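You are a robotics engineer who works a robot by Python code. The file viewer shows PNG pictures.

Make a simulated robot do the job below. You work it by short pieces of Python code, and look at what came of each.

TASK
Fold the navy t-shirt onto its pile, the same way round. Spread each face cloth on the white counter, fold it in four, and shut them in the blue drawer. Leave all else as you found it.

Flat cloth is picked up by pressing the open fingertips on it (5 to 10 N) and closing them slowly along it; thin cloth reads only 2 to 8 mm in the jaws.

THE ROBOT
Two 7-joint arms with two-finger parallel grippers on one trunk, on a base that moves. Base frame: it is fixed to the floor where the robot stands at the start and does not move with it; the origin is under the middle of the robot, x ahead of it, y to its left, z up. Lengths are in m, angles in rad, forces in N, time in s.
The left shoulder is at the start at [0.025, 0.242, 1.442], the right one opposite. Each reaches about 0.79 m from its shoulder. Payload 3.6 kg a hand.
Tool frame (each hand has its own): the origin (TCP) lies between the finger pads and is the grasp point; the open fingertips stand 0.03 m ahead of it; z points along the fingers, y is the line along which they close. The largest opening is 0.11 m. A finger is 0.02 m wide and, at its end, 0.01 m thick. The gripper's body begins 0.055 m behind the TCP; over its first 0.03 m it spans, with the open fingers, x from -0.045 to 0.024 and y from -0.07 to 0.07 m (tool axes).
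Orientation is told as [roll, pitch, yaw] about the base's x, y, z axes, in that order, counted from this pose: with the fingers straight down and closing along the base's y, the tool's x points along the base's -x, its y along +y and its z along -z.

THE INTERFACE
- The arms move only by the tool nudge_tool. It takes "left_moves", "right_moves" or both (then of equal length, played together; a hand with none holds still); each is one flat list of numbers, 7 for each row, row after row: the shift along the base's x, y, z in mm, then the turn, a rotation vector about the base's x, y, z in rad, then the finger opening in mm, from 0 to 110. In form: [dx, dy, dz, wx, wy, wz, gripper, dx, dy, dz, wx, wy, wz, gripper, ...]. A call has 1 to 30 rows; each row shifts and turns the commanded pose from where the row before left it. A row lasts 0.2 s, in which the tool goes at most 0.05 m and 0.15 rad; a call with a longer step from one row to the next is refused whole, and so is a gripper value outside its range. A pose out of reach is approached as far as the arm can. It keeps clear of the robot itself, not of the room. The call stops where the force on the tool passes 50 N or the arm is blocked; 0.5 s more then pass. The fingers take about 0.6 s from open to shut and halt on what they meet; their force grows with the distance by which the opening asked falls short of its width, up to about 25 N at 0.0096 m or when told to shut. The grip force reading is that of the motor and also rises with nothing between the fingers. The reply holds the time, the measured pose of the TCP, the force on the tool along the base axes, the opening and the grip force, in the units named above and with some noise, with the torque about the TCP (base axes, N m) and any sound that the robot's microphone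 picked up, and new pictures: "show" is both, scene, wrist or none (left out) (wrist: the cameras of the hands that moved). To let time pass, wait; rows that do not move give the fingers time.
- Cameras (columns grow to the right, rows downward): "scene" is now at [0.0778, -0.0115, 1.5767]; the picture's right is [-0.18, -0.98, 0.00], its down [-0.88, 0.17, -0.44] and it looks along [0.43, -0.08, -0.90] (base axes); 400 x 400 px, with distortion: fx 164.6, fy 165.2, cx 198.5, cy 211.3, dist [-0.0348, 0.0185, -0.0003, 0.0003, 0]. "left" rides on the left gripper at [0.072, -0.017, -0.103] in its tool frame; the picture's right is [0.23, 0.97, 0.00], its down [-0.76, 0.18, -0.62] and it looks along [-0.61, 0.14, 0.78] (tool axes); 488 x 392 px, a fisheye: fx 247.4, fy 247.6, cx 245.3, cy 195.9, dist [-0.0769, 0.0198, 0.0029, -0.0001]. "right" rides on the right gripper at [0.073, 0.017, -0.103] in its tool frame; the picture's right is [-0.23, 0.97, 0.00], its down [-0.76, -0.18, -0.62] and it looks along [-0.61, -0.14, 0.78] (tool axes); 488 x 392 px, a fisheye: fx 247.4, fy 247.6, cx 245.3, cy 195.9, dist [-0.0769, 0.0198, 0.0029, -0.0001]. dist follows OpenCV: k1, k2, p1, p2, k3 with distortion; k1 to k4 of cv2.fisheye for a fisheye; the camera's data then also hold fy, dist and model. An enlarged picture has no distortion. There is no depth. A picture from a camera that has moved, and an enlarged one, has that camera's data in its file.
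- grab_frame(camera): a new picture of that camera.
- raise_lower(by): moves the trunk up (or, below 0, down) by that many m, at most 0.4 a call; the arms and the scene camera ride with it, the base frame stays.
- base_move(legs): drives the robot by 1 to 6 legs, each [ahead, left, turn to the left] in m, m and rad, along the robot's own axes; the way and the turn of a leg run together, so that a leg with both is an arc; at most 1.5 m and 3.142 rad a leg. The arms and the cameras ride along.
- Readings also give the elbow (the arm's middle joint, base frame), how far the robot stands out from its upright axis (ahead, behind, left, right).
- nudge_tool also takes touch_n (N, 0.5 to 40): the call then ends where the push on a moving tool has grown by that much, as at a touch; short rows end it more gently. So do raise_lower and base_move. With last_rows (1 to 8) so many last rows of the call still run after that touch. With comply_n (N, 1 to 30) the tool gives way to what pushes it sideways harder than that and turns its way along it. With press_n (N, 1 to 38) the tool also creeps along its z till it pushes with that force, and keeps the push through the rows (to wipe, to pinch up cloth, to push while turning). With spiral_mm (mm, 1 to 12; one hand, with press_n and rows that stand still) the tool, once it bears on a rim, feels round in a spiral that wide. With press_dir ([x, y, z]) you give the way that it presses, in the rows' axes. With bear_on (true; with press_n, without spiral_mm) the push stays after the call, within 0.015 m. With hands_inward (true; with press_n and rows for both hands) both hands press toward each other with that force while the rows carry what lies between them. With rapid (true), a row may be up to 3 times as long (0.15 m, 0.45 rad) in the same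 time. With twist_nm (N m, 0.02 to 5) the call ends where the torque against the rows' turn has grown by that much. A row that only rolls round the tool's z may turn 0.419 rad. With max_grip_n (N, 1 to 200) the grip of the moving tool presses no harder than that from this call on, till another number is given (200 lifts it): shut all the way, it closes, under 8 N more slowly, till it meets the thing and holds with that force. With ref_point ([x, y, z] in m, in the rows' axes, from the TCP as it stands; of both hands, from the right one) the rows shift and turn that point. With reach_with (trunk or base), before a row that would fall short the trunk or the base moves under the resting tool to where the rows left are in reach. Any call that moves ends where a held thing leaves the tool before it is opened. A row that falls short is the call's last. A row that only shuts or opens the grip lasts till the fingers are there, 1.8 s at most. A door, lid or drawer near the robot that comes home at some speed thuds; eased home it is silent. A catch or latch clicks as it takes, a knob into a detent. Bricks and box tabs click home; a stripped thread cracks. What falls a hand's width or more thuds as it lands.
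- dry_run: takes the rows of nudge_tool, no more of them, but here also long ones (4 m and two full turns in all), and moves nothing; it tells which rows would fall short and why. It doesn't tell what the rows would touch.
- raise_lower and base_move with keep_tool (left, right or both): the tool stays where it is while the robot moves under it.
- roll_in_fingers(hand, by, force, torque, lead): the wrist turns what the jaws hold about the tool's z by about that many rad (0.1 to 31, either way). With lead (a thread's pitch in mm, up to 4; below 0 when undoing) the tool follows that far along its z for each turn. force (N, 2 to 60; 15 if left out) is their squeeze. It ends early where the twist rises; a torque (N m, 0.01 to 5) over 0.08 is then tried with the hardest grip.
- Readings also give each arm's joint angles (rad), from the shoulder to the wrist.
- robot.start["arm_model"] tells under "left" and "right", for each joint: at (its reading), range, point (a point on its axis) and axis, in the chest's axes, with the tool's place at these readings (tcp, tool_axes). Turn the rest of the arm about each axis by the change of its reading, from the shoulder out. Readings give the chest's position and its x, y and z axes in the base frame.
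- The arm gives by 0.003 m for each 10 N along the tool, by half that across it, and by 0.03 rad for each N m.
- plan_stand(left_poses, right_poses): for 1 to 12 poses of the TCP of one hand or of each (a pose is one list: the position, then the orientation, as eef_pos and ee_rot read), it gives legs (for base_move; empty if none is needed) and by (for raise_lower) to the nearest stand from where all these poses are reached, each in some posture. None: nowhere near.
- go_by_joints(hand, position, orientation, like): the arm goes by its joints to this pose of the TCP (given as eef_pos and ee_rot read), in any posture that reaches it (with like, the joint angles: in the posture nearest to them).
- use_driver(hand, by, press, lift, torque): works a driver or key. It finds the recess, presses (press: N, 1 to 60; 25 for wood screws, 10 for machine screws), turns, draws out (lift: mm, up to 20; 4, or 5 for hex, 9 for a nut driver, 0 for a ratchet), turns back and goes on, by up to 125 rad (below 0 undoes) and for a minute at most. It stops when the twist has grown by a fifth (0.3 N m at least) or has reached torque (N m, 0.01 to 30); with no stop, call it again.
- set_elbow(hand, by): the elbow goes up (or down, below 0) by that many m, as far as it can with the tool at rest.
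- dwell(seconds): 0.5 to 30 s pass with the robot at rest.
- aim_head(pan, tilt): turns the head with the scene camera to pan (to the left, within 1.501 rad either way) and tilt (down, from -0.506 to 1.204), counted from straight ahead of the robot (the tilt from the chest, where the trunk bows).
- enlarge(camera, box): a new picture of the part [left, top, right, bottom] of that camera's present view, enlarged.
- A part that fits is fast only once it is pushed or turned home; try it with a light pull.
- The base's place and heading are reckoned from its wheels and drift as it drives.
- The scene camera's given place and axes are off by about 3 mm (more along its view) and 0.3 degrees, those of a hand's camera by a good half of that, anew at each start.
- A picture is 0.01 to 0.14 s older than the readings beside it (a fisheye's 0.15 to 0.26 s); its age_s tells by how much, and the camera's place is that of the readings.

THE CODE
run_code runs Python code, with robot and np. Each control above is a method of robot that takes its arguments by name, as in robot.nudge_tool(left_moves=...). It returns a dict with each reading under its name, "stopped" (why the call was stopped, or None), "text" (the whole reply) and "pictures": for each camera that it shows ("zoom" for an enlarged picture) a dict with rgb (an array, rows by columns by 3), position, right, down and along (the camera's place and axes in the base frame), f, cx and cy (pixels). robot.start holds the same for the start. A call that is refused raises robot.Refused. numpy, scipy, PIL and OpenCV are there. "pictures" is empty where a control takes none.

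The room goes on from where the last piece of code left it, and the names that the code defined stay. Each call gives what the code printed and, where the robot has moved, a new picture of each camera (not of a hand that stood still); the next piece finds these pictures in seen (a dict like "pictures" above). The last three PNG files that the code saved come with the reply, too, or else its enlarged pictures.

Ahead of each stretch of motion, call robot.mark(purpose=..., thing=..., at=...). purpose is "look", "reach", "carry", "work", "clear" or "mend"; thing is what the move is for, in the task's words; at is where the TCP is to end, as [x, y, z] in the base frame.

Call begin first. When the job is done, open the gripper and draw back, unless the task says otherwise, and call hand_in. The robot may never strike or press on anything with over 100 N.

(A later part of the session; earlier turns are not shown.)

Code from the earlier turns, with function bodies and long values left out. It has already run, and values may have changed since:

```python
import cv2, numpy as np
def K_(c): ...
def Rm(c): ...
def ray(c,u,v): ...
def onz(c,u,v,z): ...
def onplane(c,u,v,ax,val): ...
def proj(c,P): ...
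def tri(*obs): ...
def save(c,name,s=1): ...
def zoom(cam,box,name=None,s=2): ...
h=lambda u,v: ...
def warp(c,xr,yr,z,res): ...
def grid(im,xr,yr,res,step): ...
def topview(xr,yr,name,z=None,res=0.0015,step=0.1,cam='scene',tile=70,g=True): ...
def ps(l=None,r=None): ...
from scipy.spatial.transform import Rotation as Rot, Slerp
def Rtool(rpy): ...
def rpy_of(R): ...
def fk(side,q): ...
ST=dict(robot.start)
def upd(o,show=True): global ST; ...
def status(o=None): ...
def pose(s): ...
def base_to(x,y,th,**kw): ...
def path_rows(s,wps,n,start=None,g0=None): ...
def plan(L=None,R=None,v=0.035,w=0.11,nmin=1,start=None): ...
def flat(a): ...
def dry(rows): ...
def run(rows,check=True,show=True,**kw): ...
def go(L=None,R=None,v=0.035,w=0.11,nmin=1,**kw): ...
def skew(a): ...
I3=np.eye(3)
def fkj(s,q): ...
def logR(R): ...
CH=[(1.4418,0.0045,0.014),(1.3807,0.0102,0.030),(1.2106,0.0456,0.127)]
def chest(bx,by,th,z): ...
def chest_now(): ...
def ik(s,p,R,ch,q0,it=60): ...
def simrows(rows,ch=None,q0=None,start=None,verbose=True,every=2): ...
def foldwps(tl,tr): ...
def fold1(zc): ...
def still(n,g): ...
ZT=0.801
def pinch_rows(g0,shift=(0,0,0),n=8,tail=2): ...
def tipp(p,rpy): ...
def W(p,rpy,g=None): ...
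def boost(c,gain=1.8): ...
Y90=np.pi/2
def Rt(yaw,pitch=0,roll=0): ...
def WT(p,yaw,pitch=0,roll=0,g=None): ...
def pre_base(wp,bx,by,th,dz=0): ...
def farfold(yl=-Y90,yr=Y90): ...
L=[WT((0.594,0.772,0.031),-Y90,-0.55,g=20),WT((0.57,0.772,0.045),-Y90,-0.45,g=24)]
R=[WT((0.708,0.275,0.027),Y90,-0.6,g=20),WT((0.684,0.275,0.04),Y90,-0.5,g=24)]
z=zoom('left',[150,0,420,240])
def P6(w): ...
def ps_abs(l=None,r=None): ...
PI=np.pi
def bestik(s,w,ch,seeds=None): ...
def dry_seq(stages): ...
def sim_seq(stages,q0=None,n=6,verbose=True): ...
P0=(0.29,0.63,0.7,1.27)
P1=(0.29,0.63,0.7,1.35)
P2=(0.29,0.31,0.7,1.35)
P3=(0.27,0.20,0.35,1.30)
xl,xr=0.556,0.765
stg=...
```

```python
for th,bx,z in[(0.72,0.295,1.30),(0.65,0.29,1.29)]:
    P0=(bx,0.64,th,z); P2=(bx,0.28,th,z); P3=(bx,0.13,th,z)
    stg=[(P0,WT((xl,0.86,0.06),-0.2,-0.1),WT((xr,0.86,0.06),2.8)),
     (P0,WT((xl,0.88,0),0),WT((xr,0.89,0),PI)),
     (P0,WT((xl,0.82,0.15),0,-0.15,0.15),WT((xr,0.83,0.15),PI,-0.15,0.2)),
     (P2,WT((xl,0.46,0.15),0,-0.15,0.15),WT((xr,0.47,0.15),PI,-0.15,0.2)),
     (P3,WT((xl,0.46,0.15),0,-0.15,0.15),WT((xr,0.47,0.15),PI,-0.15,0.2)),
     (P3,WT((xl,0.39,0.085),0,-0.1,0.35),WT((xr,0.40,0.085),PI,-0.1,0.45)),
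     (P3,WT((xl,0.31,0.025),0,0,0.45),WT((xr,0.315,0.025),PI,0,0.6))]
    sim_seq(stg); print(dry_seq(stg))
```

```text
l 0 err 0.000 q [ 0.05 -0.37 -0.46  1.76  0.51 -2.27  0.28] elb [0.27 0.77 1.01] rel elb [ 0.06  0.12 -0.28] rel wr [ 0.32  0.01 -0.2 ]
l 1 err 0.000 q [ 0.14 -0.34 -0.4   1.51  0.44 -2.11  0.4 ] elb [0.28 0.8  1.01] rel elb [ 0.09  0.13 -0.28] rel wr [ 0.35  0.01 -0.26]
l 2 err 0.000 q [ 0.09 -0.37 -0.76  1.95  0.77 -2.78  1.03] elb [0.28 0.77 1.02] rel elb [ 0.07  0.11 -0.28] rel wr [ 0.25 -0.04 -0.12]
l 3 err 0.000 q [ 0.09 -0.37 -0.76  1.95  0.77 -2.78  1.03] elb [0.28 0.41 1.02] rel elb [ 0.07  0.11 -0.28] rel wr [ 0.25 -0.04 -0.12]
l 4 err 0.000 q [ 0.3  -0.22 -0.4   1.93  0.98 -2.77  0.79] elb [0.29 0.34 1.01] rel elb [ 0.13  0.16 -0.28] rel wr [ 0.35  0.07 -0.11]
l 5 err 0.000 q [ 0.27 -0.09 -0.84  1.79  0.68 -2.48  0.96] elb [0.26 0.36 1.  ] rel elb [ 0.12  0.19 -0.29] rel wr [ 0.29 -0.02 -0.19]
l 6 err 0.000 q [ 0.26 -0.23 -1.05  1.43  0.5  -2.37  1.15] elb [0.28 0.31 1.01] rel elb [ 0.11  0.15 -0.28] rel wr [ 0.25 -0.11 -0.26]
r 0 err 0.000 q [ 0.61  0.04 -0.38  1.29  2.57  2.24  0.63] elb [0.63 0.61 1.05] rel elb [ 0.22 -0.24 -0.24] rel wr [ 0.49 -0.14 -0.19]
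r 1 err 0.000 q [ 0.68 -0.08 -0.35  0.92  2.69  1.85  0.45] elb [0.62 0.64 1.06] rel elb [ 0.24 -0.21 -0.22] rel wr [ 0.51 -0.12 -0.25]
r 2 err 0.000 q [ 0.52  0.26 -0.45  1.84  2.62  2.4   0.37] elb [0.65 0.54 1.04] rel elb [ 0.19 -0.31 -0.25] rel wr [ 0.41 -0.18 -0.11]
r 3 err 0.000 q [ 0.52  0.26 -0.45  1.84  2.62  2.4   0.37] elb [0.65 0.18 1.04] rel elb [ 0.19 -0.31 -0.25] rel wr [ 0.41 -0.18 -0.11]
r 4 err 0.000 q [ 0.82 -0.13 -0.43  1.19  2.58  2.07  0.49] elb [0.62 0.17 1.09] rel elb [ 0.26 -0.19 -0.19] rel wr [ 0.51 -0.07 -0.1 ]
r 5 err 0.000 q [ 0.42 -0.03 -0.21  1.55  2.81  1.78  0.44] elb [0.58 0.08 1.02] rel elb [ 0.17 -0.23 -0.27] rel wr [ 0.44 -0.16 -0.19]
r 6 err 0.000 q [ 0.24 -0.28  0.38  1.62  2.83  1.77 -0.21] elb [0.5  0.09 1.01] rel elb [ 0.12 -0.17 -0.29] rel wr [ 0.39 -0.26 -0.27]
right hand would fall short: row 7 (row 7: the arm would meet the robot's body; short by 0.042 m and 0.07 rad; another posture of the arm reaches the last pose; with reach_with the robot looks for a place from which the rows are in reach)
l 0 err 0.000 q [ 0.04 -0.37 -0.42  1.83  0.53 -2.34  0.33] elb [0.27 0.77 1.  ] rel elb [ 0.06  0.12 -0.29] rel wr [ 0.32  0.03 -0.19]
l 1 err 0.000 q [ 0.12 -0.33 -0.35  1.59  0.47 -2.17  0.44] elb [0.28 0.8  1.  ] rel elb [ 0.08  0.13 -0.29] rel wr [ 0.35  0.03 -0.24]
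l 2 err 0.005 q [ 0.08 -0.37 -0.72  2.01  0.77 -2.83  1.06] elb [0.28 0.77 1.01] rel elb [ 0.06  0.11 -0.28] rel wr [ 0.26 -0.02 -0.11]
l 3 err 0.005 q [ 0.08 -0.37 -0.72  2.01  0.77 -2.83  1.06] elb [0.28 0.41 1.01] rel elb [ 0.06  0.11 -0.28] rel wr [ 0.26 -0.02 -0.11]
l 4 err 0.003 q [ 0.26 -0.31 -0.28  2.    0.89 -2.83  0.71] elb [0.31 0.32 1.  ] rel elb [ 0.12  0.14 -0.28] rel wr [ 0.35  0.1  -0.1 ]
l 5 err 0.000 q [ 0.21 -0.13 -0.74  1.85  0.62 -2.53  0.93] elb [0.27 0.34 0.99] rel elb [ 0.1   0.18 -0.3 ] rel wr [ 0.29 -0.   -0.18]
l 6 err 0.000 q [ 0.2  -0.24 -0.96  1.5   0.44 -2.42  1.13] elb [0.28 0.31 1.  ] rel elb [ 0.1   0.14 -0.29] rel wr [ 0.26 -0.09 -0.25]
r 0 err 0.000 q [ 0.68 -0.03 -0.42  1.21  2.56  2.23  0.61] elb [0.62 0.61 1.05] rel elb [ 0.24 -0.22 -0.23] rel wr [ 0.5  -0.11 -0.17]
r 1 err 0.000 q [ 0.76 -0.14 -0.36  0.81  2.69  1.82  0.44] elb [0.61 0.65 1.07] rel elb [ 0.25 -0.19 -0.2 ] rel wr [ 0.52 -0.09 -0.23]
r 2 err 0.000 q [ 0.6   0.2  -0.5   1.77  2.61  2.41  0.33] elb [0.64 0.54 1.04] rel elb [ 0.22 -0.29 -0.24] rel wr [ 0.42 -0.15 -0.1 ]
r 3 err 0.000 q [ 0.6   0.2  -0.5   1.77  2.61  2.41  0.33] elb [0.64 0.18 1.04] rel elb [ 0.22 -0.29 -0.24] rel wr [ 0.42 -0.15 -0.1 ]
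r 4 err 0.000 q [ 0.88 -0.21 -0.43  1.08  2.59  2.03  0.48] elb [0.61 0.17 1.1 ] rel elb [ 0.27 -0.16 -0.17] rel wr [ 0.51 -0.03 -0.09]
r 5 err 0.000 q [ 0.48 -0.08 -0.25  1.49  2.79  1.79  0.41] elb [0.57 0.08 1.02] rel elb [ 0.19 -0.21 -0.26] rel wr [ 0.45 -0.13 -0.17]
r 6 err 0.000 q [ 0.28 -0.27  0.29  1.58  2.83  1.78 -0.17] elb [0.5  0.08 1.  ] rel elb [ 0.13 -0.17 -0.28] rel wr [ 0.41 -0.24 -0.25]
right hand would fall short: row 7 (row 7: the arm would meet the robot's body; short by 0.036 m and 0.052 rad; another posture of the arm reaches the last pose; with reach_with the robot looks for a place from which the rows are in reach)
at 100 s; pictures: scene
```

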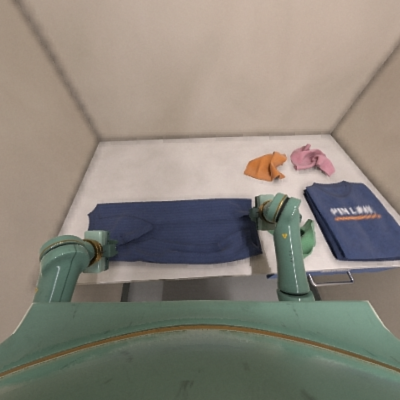

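```python
robot.mark(purpose='reach',thing='navy t-shirt, shoulders',at=[0.556,0.88,0.84])
upd(robot.raise_lower(by=0.06),False)
B=(0.295,0.64,0.72)
tl=pre_base(WT((0.555,0.86,0.07),0,-0.05,g=40),*B); tr=pre_base(WT((0.762,0.86,0.07),PI-0.01,0,g=40),*B)
print(tl[0],tr[0])
rows=plan([tl],[tr],v=0.035,w=0.13); _=simrows(rows,every=5); run(rows)
T=topview((0.4,1.05),(0.1,1.05),'a.png',res=0.001,tile=100,step=0.05)
```

```text
[0.5737 0.4815 0.901 ] [0.7264 0.3395 0.901 ]
l 0 [0.56 0.75 0.93] err 0.000 q [-0.19  0.66 -0.28  2.38  0.84 -1.84 -0.28] elb [0.25 0.92 1.05]
l 5 [0.57 0.57 0.91] err 0.000 q [ 0.04 -0.09 -0.49  2.04  0.77 -2.47  0.4 ] elb [0.3  0.69 0.99]
l 8 [0.57 0.48 0.9 ] err 0.000 q [ 0.11 -0.34 -0.5   1.74  0.65 -2.43  0.64] elb [0.32 0.62 1.01]
r 0 [0.67 0.28 0.92] err 0.000 q [ 0.13  0.02 -0.12  1.98  2.53  1.91  1.  ] elb [0.32 0.25 0.99]
r 5 [0.71 0.32 0.91] err 0.000 q [ 0.47  0.14 -0.37  1.6   2.63  2.2   0.6 ] elb [0.42 0.22 1.02]
r 8 [0.73 0.34 0.9 ] err 0.000 q [ 0.65  0.11 -0.5   1.33  2.7   2.25  0.39] elb [0.46 0.23 1.05]
L [0.5736 0.4806 0.9019] [ 0.   -0.05 -0.75] F [-0.1, 0.1, 0.2] w 0.0408 g 0.0 elb [0.45 0.75 1.04] q [ 0.59  0.13 -1.1   1.75  1.35 -2.28  1.29]
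R [0.726  0.3398 0.9021] [0.   0.   2.39] F [-0.1, -0.5, -0.1] w 0.0408 g 0.0 elb [0.45 0.25 1.05] q [ 0.61  0.02 -0.36  1.33  2.49  2.32  0.23]
base [0.2346, 0.4964, -0.029] chest [0.2573, 0.4962, 1.3003] [ 0.997 -0.029 -0.066] t 104.9
  > left joints allow a turn about the tool's z of: [4.363, -1.92]
  > right joints allow a turn about the tool's z of: [1.571, -3.491]
at 105 s; pictures: scene, right, left, a.png
```

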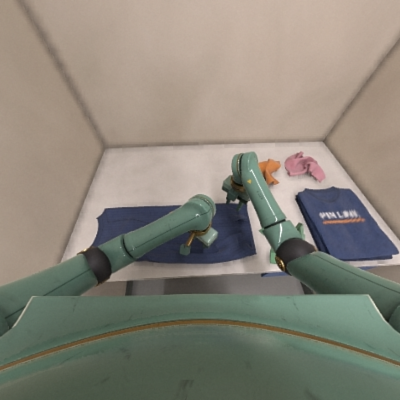

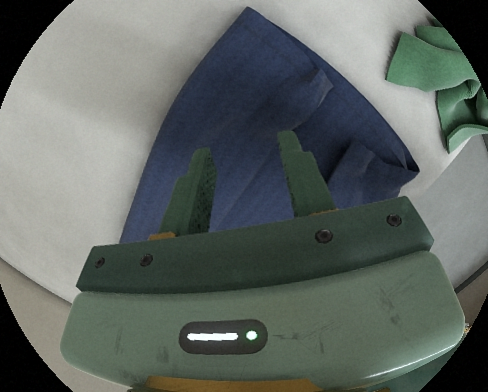

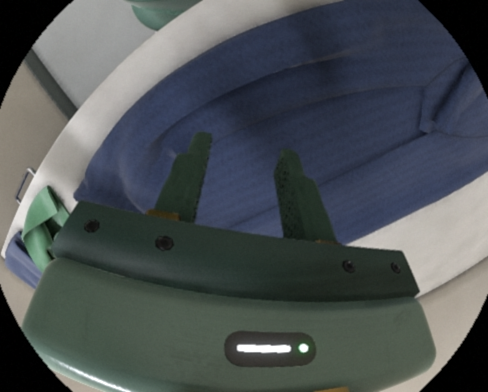

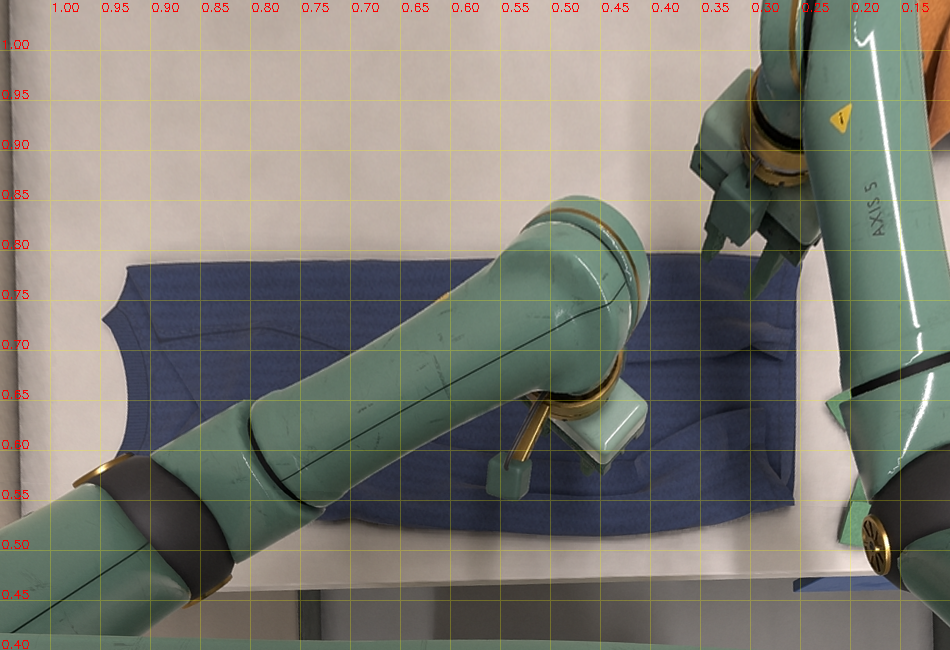

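```python
upd(robot.set_elbow(hand='left',by=-0.04))
def elbow_after(B,s='left'):
    x0,y0,t0=ST['robot x, y, heading']; return Rot.from_euler('z',B[2]-t0).as_matrix()@(np.array(ST[s+'_elbow'])-[x0,y0,0])+[B[0],B[1],0]
print(elbow_after(B),ST['stands out'])
```

```text
L [0.5743 0.4809 0.9023] [-0.   -0.05 -0.75] F [-0.4, 0.1, 0.2] w 0.0408 g 0.1 elb [0.4  0.71 1.01] q [ 0.38 -0.01 -0.85  1.75  1.19 -2.46  1.15]
R [0.726  0.3397 0.902 ] [0.   0.   2.39] F [-0.3, -0.5, -0.2] w 0.0408 g 0.1 elb [0.45 0.25 1.04] q [ 0.61  0.02 -0.36  1.33  2.49  2.32  0.23]
base [0.2347, 0.4964, -0.029] chest [0.2574, 0.4961, 1.3002] [ 0.997 -0.029 -0.066] t 106.0
[0.2706 0.9076 1.0088] [0.56, 0.31, 0.31, 0.3]
at 106 s; pictures: scene
```

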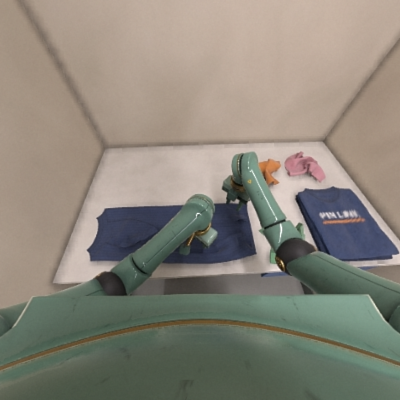

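```python
T=topview((0.45,0.85),(0.6,1.0),'b.png',res=0.0005,tile=70,step=0.05)
B=(0.295,0.63,0.72)
base_to(*B)
z=zoom('left',[60,0,440,260]); save(boost(z,1.8),'a.png',1.6); zl=z
z=zoom('right',[60,0,440,260]); save(boost(z,1.8),'c.png',1.6); zr=z
```

```text
L [0.5515 0.8523 0.902 ] [ 0.   -0.05  0.01] F [-0.2, -0.3, 0.4] w 0.0408 g 0.1 elb [0.27 0.9  1.01] q [ 0.38 -0.01 -0.85  1.75  1.19 -2.46  1.15]
R [0.7597 0.8539 0.9021] [ 0.    0.   -3.14] F [0.1, -0.3, 0.0] w 0.0408 g 0.1 elb [0.62 0.6  1.04] q [ 0.61  0.02 -0.36  1.33  2.49  2.32  0.23]
base [0.2928, 0.635, 0.725] chest [0.3116, 0.6458, 1.3003] [ 0.744  0.664 -0.065] t 108.4
at 108 s; pictures: scene, right, left, b.png, a.png, c.png
```

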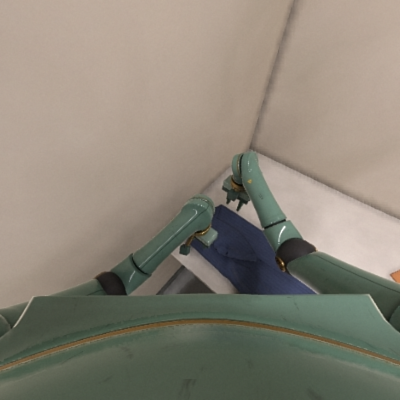

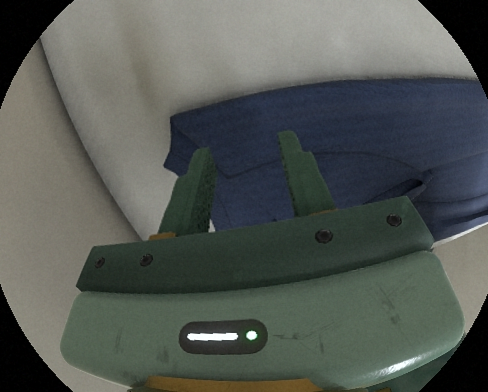

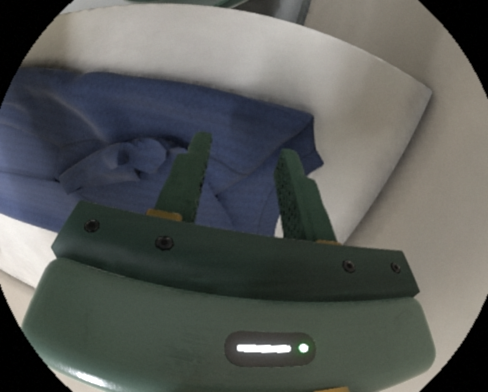

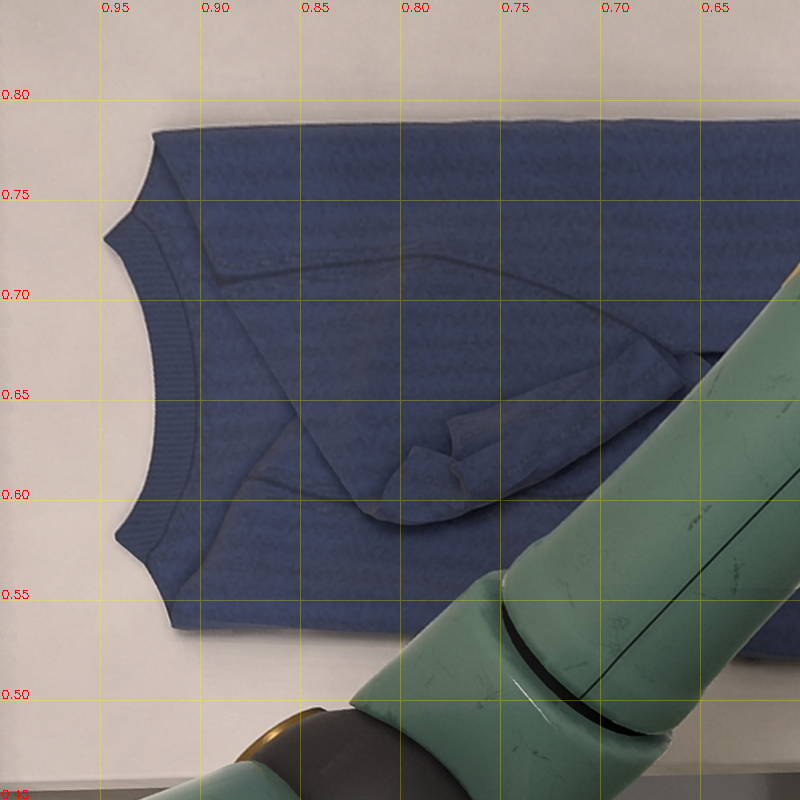

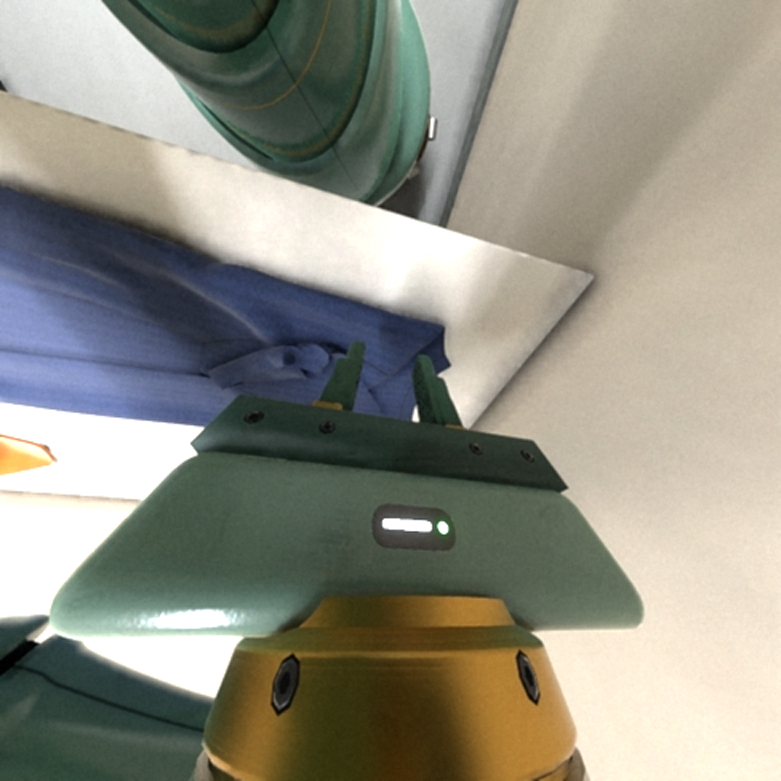

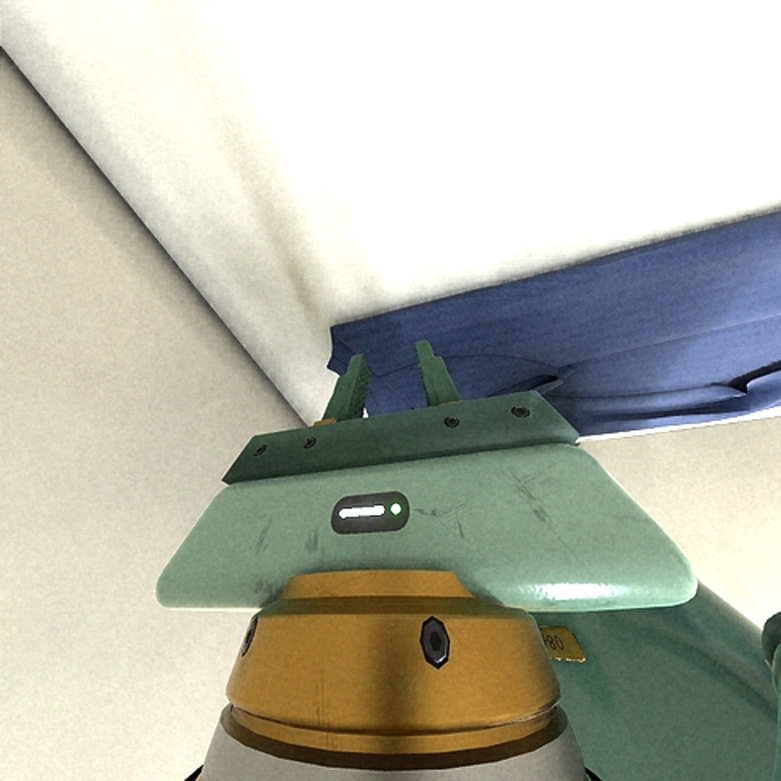

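```python
cl=onz(seen['left'],313,116,ZT+.005); cr=onz(seen['right'],170,117,ZT+.005); print(cl,cr)
def pinch2(g0,shift=None,n=None,tail=2):
    n=n or max(3,int(g0//6.2)); a=np.zeros((n+tail,7))
    if shift is not None: a[:n,:3]=np.array(shift,float)/n
    a[:n,6]=np.linspace(g0,0,n+1)[1:]; return a
xl,xr=cl[0]+0.016,cr[0]-0.016
L=[WT((xl,cl[1]-0.029,0.03),0,g=40),WT((xl,cl[1]-0.027,0.008),0,g=40)]
R=[WT((xr,cr[1]-0.031,0.03),PI,g=40),WT((xr,cr[1]-0.029,0.007),PI,g=40)]
rows=plan(L,R,v=0.02); _=simrows(rows,every=6); run(rows,show=False)
o=run({'left':still(7,40),'right':still(7,40)},check=False,press_n=7)
```

```text
[0.5375 0.9088 0.806 ] [0.7791 0.9176 0.806 ]
l 0 [0.55 0.86 0.9 ] err 0.000 q [ 0.4   0.01 -0.85  1.72  1.18 -2.42  1.11] elb [0.27 0.9  1.01]
l 4 [0.55 0.88 0.84] err 0.000 q [ 0.44  0.05 -0.89  1.52  1.05 -2.13  0.9 ] elb [0.27 0.92 1.01]
r 0 [0.76 0.86 0.9 ] err 0.000 q [ 0.62 -0.01 -0.34  1.27  2.5   2.26  0.25] elb [0.62 0.61 1.05]
r 4 [0.76 0.89 0.84] err 0.000 q [ 0.68 -0.14 -0.21  0.92  2.55  1.88  0.38] elb [0.6  0.65 1.06]
L [0.5537 0.8826 0.8361] [-0.  0.  0.] F [-0.8, 0.2, 8.3] w 0.0397 g 0.1 elb [0.27 0.92 1.01] q [ 0.44  0.05 -0.89  1.51  1.04 -2.11  0.89]
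R [0.7626 0.8896 0.8319] [ 0.    0.   -3.14] F [-0.7, -0.9, 5.8] w 0.04 g 0.5 elb [0.6  0.65 1.07] q [ 0.69 -0.16 -0.18  0.88  2.53  1.84  0.39]
base [0.2928, 0.635, 0.725] chest [0.3105, 0.6458, 1.3004] [ 0.745  0.664 -0.064] t 111.8
  > left joints allow a turn about the tool's z of: [4.014, -1.047]
  > right joints allow a turn about the tool's z of: [1.745, -3.491]
at 112 s; pictures: scene, right, left
```

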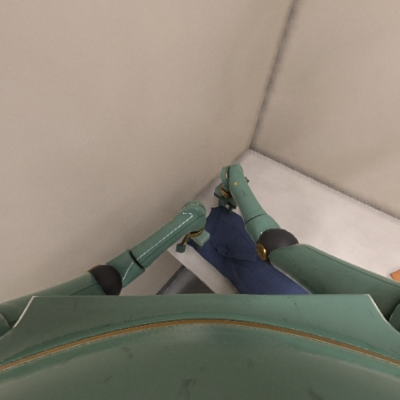

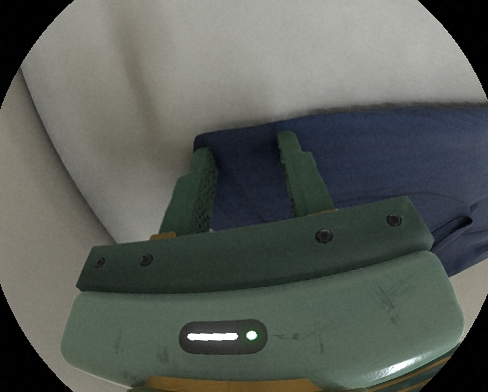

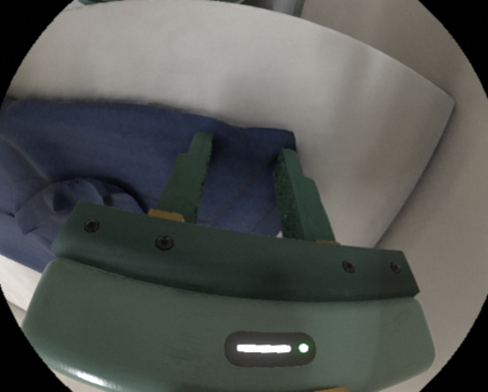

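```python
robot.mark(purpose='work',thing='navy t-shirt, fold collar end onto hem',at=[0.554,0.31,0.86])
a=pinch2(40,(0,-15,0),tail=3)
o=run({'left':a,'right':a},check=False,press_n=7)
L=[WT((xl,0.858,0.04),0,-0.03,0.03,g=0),WT((xl,0.825,0.10),0,-0.1,0.08),WT((xl,0.79,0.15),0,-0.15,0.1)]
R=[WT((xr,0.865,0.04),PI,-0.03,0.03,g=0),WT((xr,0.832,0.10),PI,-0.1,0.1),WT((xr,0.797,0.15),PI,-0.15,0.15)]
rows=plan(L,R,v=0.022); _=simrows(rows,every=3); print(dry(rows))
```

```text
L [0.5538 0.8685 0.836 ] [ 0. -0. -0.] F [-0.5, 1.7, 8.4] w 0.0084 g 3.9 elb [0.27 0.91 1.01] q [ 0.42  0.03 -0.91  1.52  1.03 -2.12  0.92]
R [0.7629 0.8753 0.8319] [-0.    0.   -3.14] F [-1.1, 0.6, 7.1] w 0.0043 g 25.1 elb [0.6  0.64 1.05] q [ 0.63 -0.13 -0.19  0.99  2.53  1.89  0.35]
base [0.2928, 0.635, 0.725] chest [0.3106, 0.6462, 1.3004] [ 0.745  0.664 -0.065] t 114.0
  > left joints allow a turn about the tool's z of: [4.189, -1.047]
  > right joints allow a turn about the tool's z of: [1.396, -3.491]
l 0 [0.55 0.87 0.85] err 0.000 q [ 0.42  0.03 -0.9   1.56  1.04 -2.17  0.95] elb [0.27 0.91 1.01]
l 3 [0.55 0.84 0.91] err 0.000 q [ 0.35 -0.05 -0.89  1.78  1.12 -2.51  1.19] elb [0.27 0.88 1.01]
l 6 [0.55 0.79 0.97] err 0.000 q [ 0.12 -0.33 -0.79  1.93  0.92 -2.81  1.15] elb [0.27 0.77 1.01]
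l 7 [0.55 0.79 0.98] err 0.000 q [ 0.09 -0.37 -0.8   1.94  0.87 -2.83  1.14] elb [0.27 0.76 1.02]
r 0 [0.76 0.87 0.84] err 0.000 q [ 0.61 -0.12 -0.21  1.06  2.51  1.95  0.33] elb [0.6  0.63 1.05]
r 3 [0.76 0.84 0.91] err 0.000 q [ 0.51  0.02 -0.31  1.5   2.44  2.28  0.22] elb [0.6  0.59 1.03]
r 6 [0.76 0.8  0.97] err 0.000 q [ 0.47  0.2  -0.36  1.84  2.41  2.54  0.16] elb [0.63 0.54 1.03]
r 7 [0.76 0.79 0.98] err 0.000 q [ 0.46  0.23 -0.37  1.89  2.41  2.58  0.15] elb [0.64 0.53 1.03]
every row is in reach
at 114 s; pictures: scene, right, left
```

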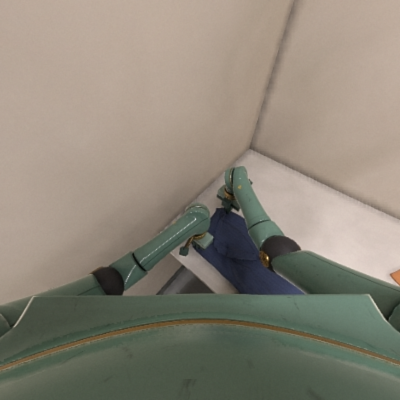

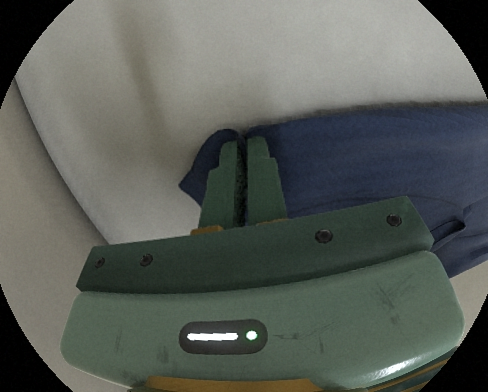

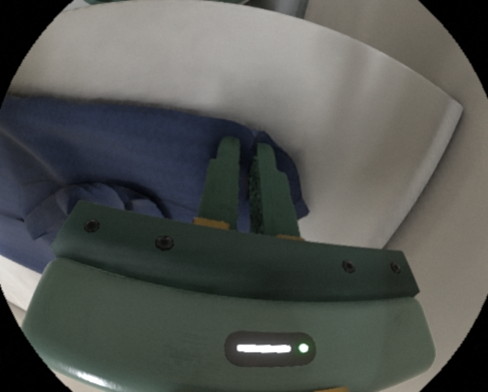

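```python
def firm(sides,press=6):
    need=[s for s in sides if ST[s+'_finger_force']<15]
    if not need: return
    r={}
    for s in need:
        a=still(4,0); a[0,6]=ST[s+'_gripper_width']*1000+2.5; r[s]=a
    run(r,check=False,**({'press_n':press} if press else {}))
firm(['left','right'])
rows=plan(L,R,v=0.022); run(rows)
```

```text
L [0.5536 0.8678 0.8361] [-0. -0. -0.] F [0.5, 0.6, 5.7] w 0.0041 g 25.1 elb [0.27 0.91 1.01] q [ 0.42  0.03 -0.91  1.52  1.03 -2.12  0.92]
R [0.7629 0.8753 0.8319] [-0.    0.   -3.14] F [-0.8, 0.6, 7.2] w 0.0043 g 25.2 elb [0.6  0.64 1.05] q [ 0.63 -0.13 -0.19  0.99  2.53  1.9   0.35]
base [0.2929, 0.635, 0.725] chest [0.3107, 0.6461, 1.3003] [ 0.745  0.664 -0.065] t 115.8
  > left joints allow a turn about the tool's z of: [4.189, -1.047]
STOPPED: stopped in row 1 (left hand): the arm was blocked (forearm on something outside); the commanded pose is now the measured one
L [0.5537 0.8648 0.8363] [-0.  0. -0.] F [0.0, 0.7, 3.6] w 0.0038 g 25.0 elb [0.28 0.97 1.04] q [ 0.62  0.14 -1.18  1.52  1.21 -1.98  1.06]
R [0.7633 0.8749 0.8329] [-0.    0.   -3.14] F [-0.7, 0.2, 2.0] w 0.0043 g 24.8 elb [0.6  0.64 1.05] q [ 0.63 -0.13 -0.19  0.99  2.52  1.9   0.35]
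base [0.2928, 0.635, 0.725] chest [0.3109, 0.6451, 1.3] [ 0.745  0.664 -0.064] t 117.1
  > left joints allow a turn about the tool's z of: [4.189, -2.269]
  > right joints allow a turn about the tool's z of: [1.396, -3.491]
  > the left forearm leant on something, up to 35 N
  > stops so far: 1
  > stopped in row 1 (left hand): the arm was blocked (forearm on something outside); the commanded pose is now the measured one
at 117 s; pictures: scene, left
```

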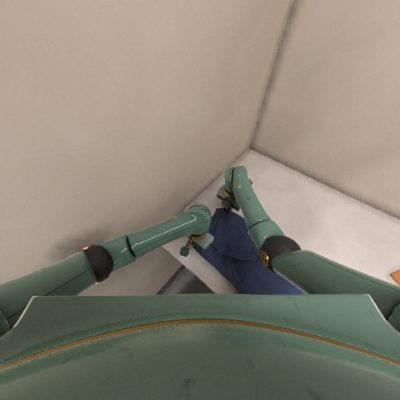

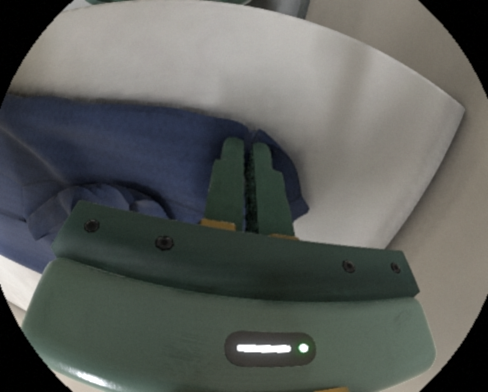

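```python
o=robot.grab_frame(camera='scene'); print(o['text'][:1500])
status(ST)
z=zoom('left',[170,90,340,230]); save(boost(z,2.2),'a.png',1.6)
z=zoom('right',[160,90,330,230]); save(boost(z,2.2),'b.png',1.6)
z=zoom('scene',[40,170,260,310]); save(z,'c.png',2)
```

```text
taken
STOPPED: stopped in row 1 (left hand): the arm was blocked (forearm on something outside); the commanded pose is now the measured one
L [0.5537 0.8648 0.8363] [-0.  0. -0.] F [0.0, 0.7, 3.6] w 0.0038 g 25.0 elb [0.28 0.97 1.04] q [ 0.62  0.14 -1.18  1.52  1.21 -1.98  1.06]
R [0.7633 0.8749 0.8329] [-0.    0.   -3.14] F [-0.7, 0.2, 2.0] w 0.0043 g 24.8 elb [0.6  0.64 1.05] q [ 0.63 -0.13 -0.19  0.99  2.52  1.9   0.35]
base [0.2928, 0.635, 0.725] chest [0.3109, 0.6451, 1.3] [ 0.745  0.664 -0.064] t 117.1
at 117 s; pictures: a.png, b.png, c.png
```

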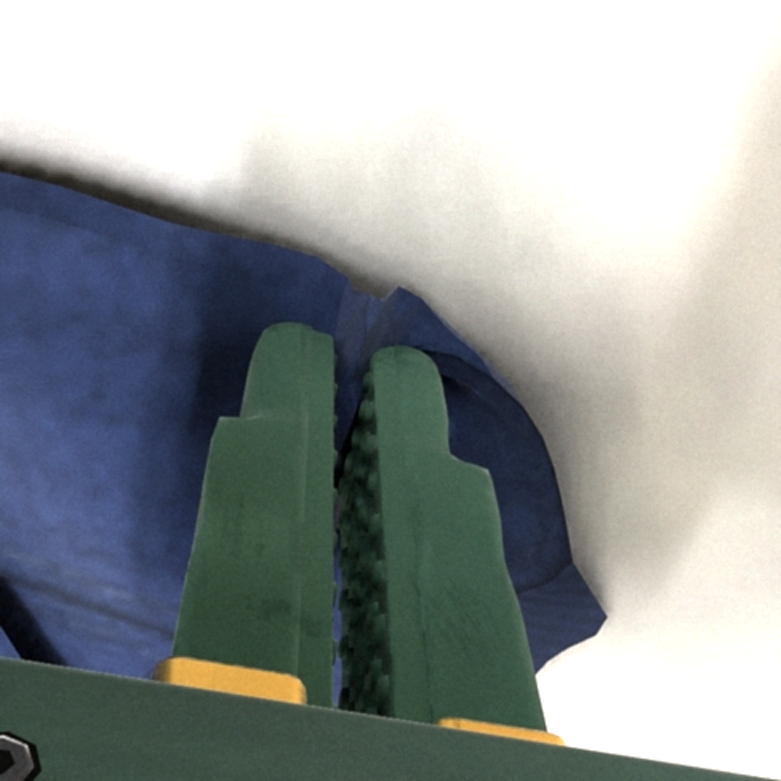

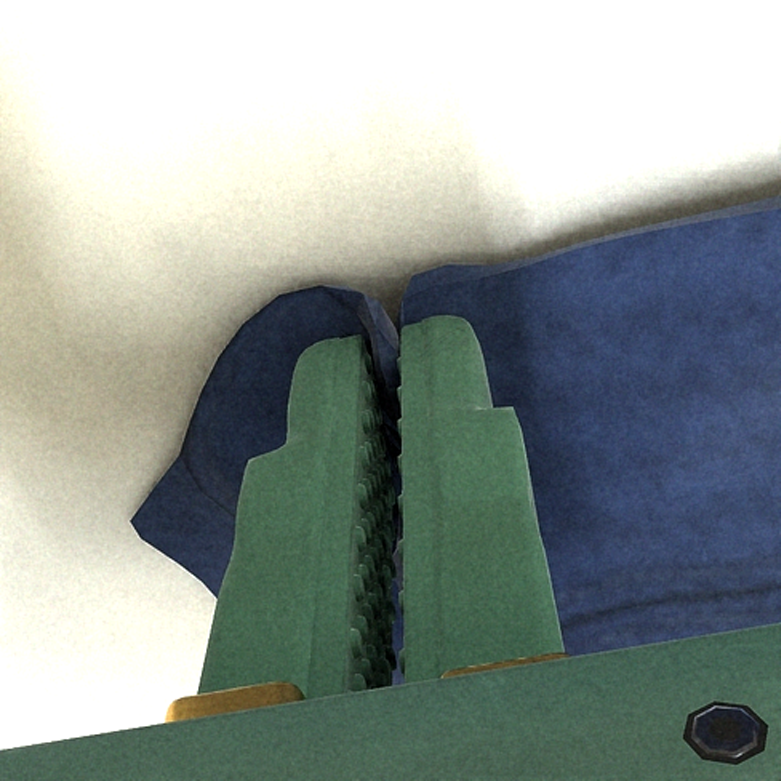

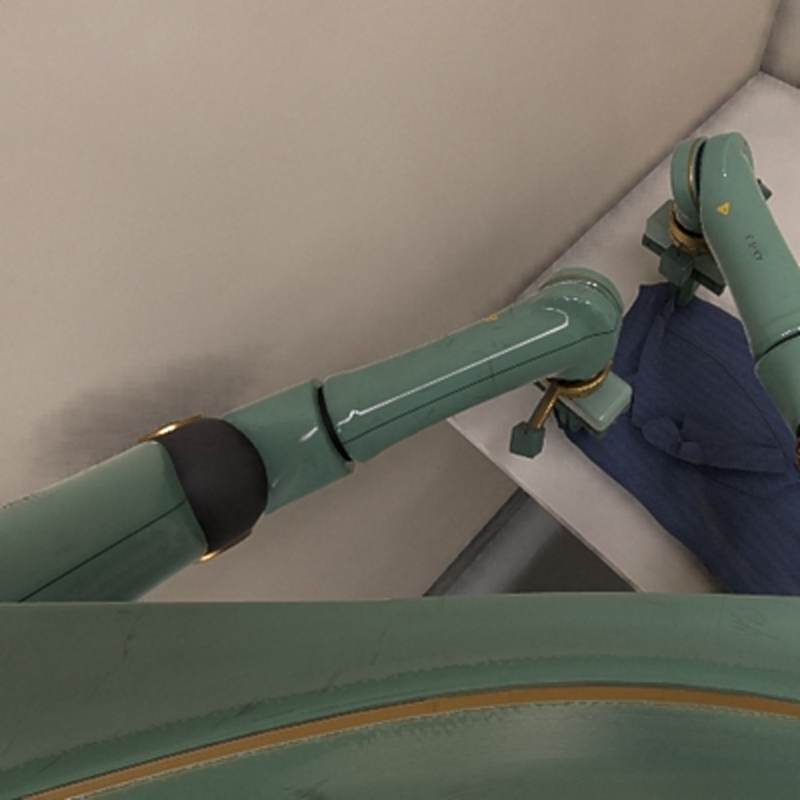

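```python
robot.mark(purpose='mend',thing='left elbow off the wall',at=[0.554,0.865,0.836])
upd(robot.set_elbow(hand='left',by=-0.035))
if ST['left_elbow'][1]<0.925:
    robot.mark(purpose='work',thing='navy t-shirt, fold collar end onto hem',at=[0.554,0.31,0.86])
    go([WT((xl,0.856,0.06),0,-0.05,0,g=0)],[WT((xr,0.864,0.06),PI,0,0,g=0)],v=0.02)
```

```text
L [0.5546 0.8654 0.8367] [-0.  0. -0.] F [0.3, -0.3, 3.3] w 0.0038 g 25.0 elb [0.27 0.89 1.01] q [ 0.35 -0.03 -0.81  1.52  0.95 -2.16  0.85]
R [0.7636 0.8751 0.8327] [-0.    0.   -3.14] F [-0.6, 0.0, 2.4] w 0.0043 g 25.8 elb [0.6  0.64 1.05] q [ 0.63 -0.13 -0.19  0.99  2.52  1.9   0.35]
base [0.2929, 0.6351, 0.725] chest [0.3111, 0.6458, 1.3006] [ 0.745  0.664 -0.065] t 118.2
  > the left forearm leant on something, up to 8 N
  > stops so far: 1
L [0.5511 0.8555 0.8896] [ 0.   -0.05 -0.  ] F [0.2, -0.1, -0.3] w 0.0038 g 25.1 elb [0.26 0.87 1.  ] q [ 0.29 -0.08 -0.75  1.72  1.02 -2.42  0.97]
R [0.7619 0.8647 0.8902] [-0.    0.   -3.14] F [-0.3, -0.7, 0.0] w 0.0041 g 24.8 elb [0.61 0.62 1.05] q [ 0.61 -0.06 -0.28  1.25  2.44  2.23  0.22]
base [0.2929, 0.635, 0.725] chest [0.3113, 0.6462, 1.3005] [ 0.745  0.664 -0.065] t 119.2
  > left joints allow a turn about the tool's z of: [4.363, -0.175]
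  > right joints allow a turn about the tool's z of: [1.396, -3.491]
  > stops so far: 1
at 119 s; pictures: scene, right, left
```

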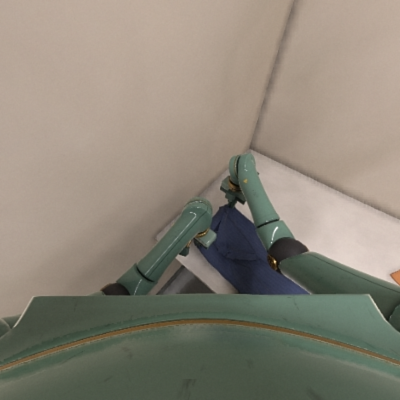

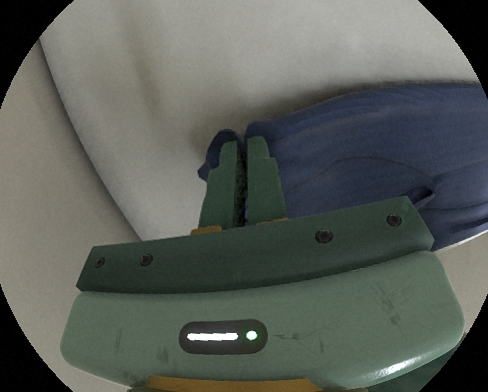

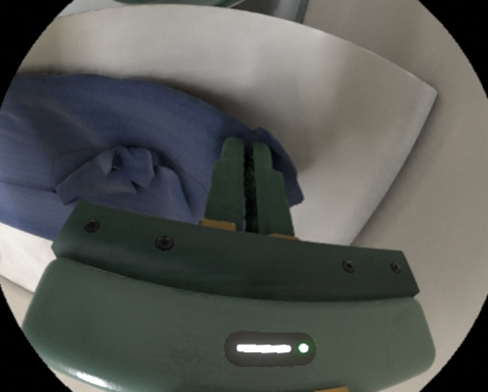

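```python
bx,by,bt=ST['robot x, y, heading']
base_to(bx,by-0.125,bt)
upd(robot.raise_lower(by=0.10))
z=zoom('scene',[170,160,330,300]); save(boost(z,1.8),'a.png',2)
```

```text
L [0.5538 0.7304 0.8896] [ 0.   -0.05 -0.01] F [0.4, -0.2, 0.2] w 0.0038 g 25.2 elb [0.26 0.74 1.  ] q [ 0.29 -0.08 -0.75  1.72  1.02 -2.42  0.97]
R [0.7646 0.7381 0.8902] [-0.    0.    3.14] F [-0.3, -0.3, -0.1] w 0.0041 g 25.1 elb [0.61 0.5  1.05] q [ 0.61 -0.06 -0.28  1.25  2.44  2.23  0.22]
base [0.2932, 0.5072, 0.725] chest [0.3132, 0.5219, 1.3003] [ 0.748  0.661 -0.065] t 121.5
  > stops so far: 1
L [0.5541 0.731  0.9892] [ 0.   -0.05 -0.01] F [0.3, -0.2, -0.2] w 0.0038 g 24.9 elb [0.26 0.74 1.11] q [ 0.3  -0.07 -0.75  1.67  1.03 -2.38  0.95]
R [0.7647 0.7387 0.9896] [-0.    0.    3.14] F [-0.4, -0.1, -0.2] w 0.0041 g 25.2 elb [0.6  0.5  1.16] q [ 0.62 -0.08 -0.25  1.15  2.46  2.17  0.23]
base [0.2932, 0.5072, 0.725] chest [0.3021, 0.5128, 1.4007] [ 0.749  0.662 -0.024] t 123.3
  > stops so far: 1
at 123 s; pictures: scene, right, left, a.png
```

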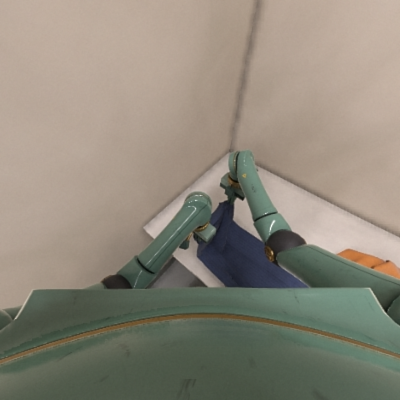

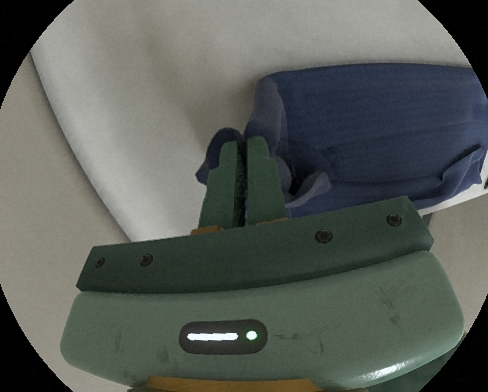

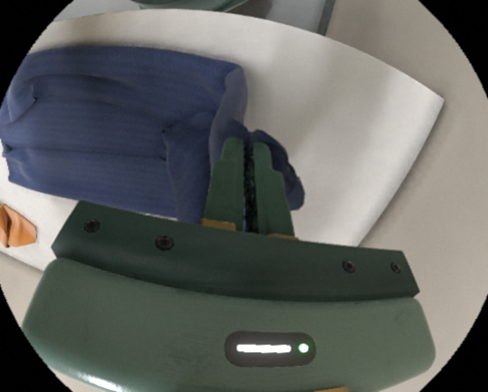

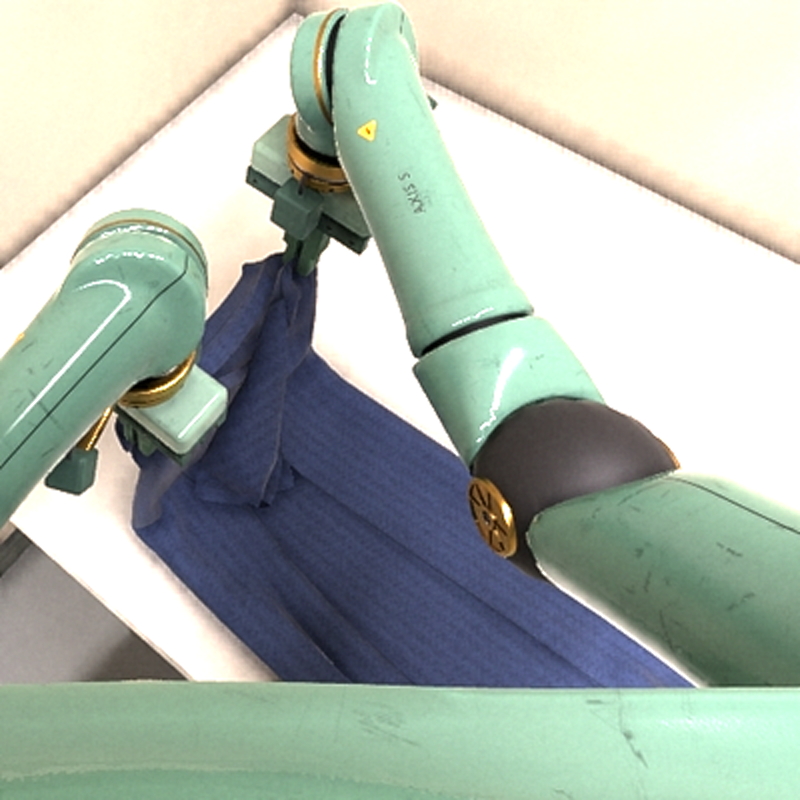

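```python
CH.append((1.4007,0.008,0.024)); CH.append((1.30,0.0228,0.065))
bx,by,bt=ST['robot x, y, heading']
base_to(0.293,by-0.255,0.725)
xl,xr=0.555,0.765
bx,by,bt=ST['robot x, y, heading']
P2=(bx,by,bt,1.40); P2b=(bx,by,bt,1.31); P3=(bx,0.11,bt,1.31)
a1=(WT((xl,0.445,0.13),0,-0.1,0.15),WT((xr,0.452,0.13),PI,-0.1,0.2))
stg=[(P2,*a1),(P2b,*a1),(P3,*a1),
     (P3,WT((xl,0.38,0.07),0,-0.05,0.35),WT((xr,0.385,0.07),PI,-0.05,0.35)),
     (P3,WT((xl,0.305,0.025),0,0,0.45),WT((xr,0.31,0.025),PI,0,0.45))]
sim_seq(stg); print(dry_seq(stg))
z=zoom('scene',[170,160,330,300]); save(boost(z,1.8),'a.png',2)
```

```text
L [0.5464 0.4766 0.9891] [ 0.   -0.05 -0.  ] F [0.4, 0.1, -0.1] w 0.0038 g 25.0 elb [0.25 0.49 1.11] q [ 0.3  -0.07 -0.75  1.67  1.03 -2.38  0.95]
R [0.7574 0.4856 0.9896] [-0.    0.   -3.14] F [-0.4, -0.1, -0.2] w 0.0041 g 25.1 elb [0.6  0.24 1.16] q [ 0.62 -0.08 -0.25  1.15  2.46  2.17  0.23]
base [0.2881, 0.2487, 0.73] chest [0.2963, 0.2565, 1.4009] [ 0.744  0.667 -0.025] t 128.2
  > stops so far: 1
l 0 err 0.000 q [ 0.3  -0.07 -0.95  1.59  0.78 -2.17  0.98] elb [0.25 0.48 1.11] rel elb [ 0.13  0.2  -0.29] rel wr [ 0.29 -0.04 -0.25]
l 1 err 0.000 q [ 0.2  -0.28 -0.77  1.83  0.88 -2.72  1.09] elb [0.27 0.42 1.02] rel elb [ 0.1   0.14 -0.28] rel wr [ 0.28 -0.04 -0.15]
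l 2 err 0.000 q [ 0.38 -0.08 -0.52  1.8   1.05 -2.63  0.86] elb [0.28 0.37 1.02] rel elb [ 0.16  0.2  -0.28] rel wr [ 0.37  0.06 -0.14]
l 3 err 0.000 q [ 0.35 -0.07 -0.89  1.65  0.73 -2.4   0.99] elb [0.27 0.36 1.02] rel elb [ 0.14  0.2  -0.28] rel wr [ 0.31 -0.03 -0.21]
l 4 err 0.000 q [ 0.33 -0.2  -1.09  1.37  0.56 -2.31  1.15] elb [0.28 0.31 1.02] rel elb [ 0.13  0.15 -0.28] rel wr [ 0.26 -0.1  -0.27]
r 0 err 0.000 q [ 0.37 -0.06 -0.11  1.42  2.57  1.89  0.26] elb [0.55 0.19 1.12] rel elb [ 0.16 -0.22 -0.28] rel wr [ 0.44 -0.18 -0.24]
r 1 err 0.000 q [ 0.46  0.07 -0.25  1.7   2.47  2.34  0.17] elb [0.6  0.18 1.03] rel elb [ 0.18 -0.26 -0.27] rel wr [ 0.43 -0.18 -0.14]
r 2 err 0.000 q [ 0.79 -0.24 -0.18  1.06  2.47  1.95  0.39] elb [0.59 0.16 1.1 ] rel elb [ 0.25 -0.16 -0.19] rel wr [ 0.53 -0.08 -0.13]
r 3 err 0.000 q [ 0.49 -0.15 -0.06  1.36  2.65  1.82  0.28] elb [0.56 0.1  1.04] rel elb [ 0.19 -0.19 -0.26] rel wr [ 0.47 -0.16 -0.2 ]
r 4 err 0.000 q [ 0.28 -0.11  0.13  1.5   2.83  1.74  0.08] elb [0.53 0.05 1.01] rel elb [ 0.13 -0.21 -0.29] rel wr [ 0.42 -0.24 -0.26]
every row is in reach
at 128 s; pictures: scene, right, left, a.png
```

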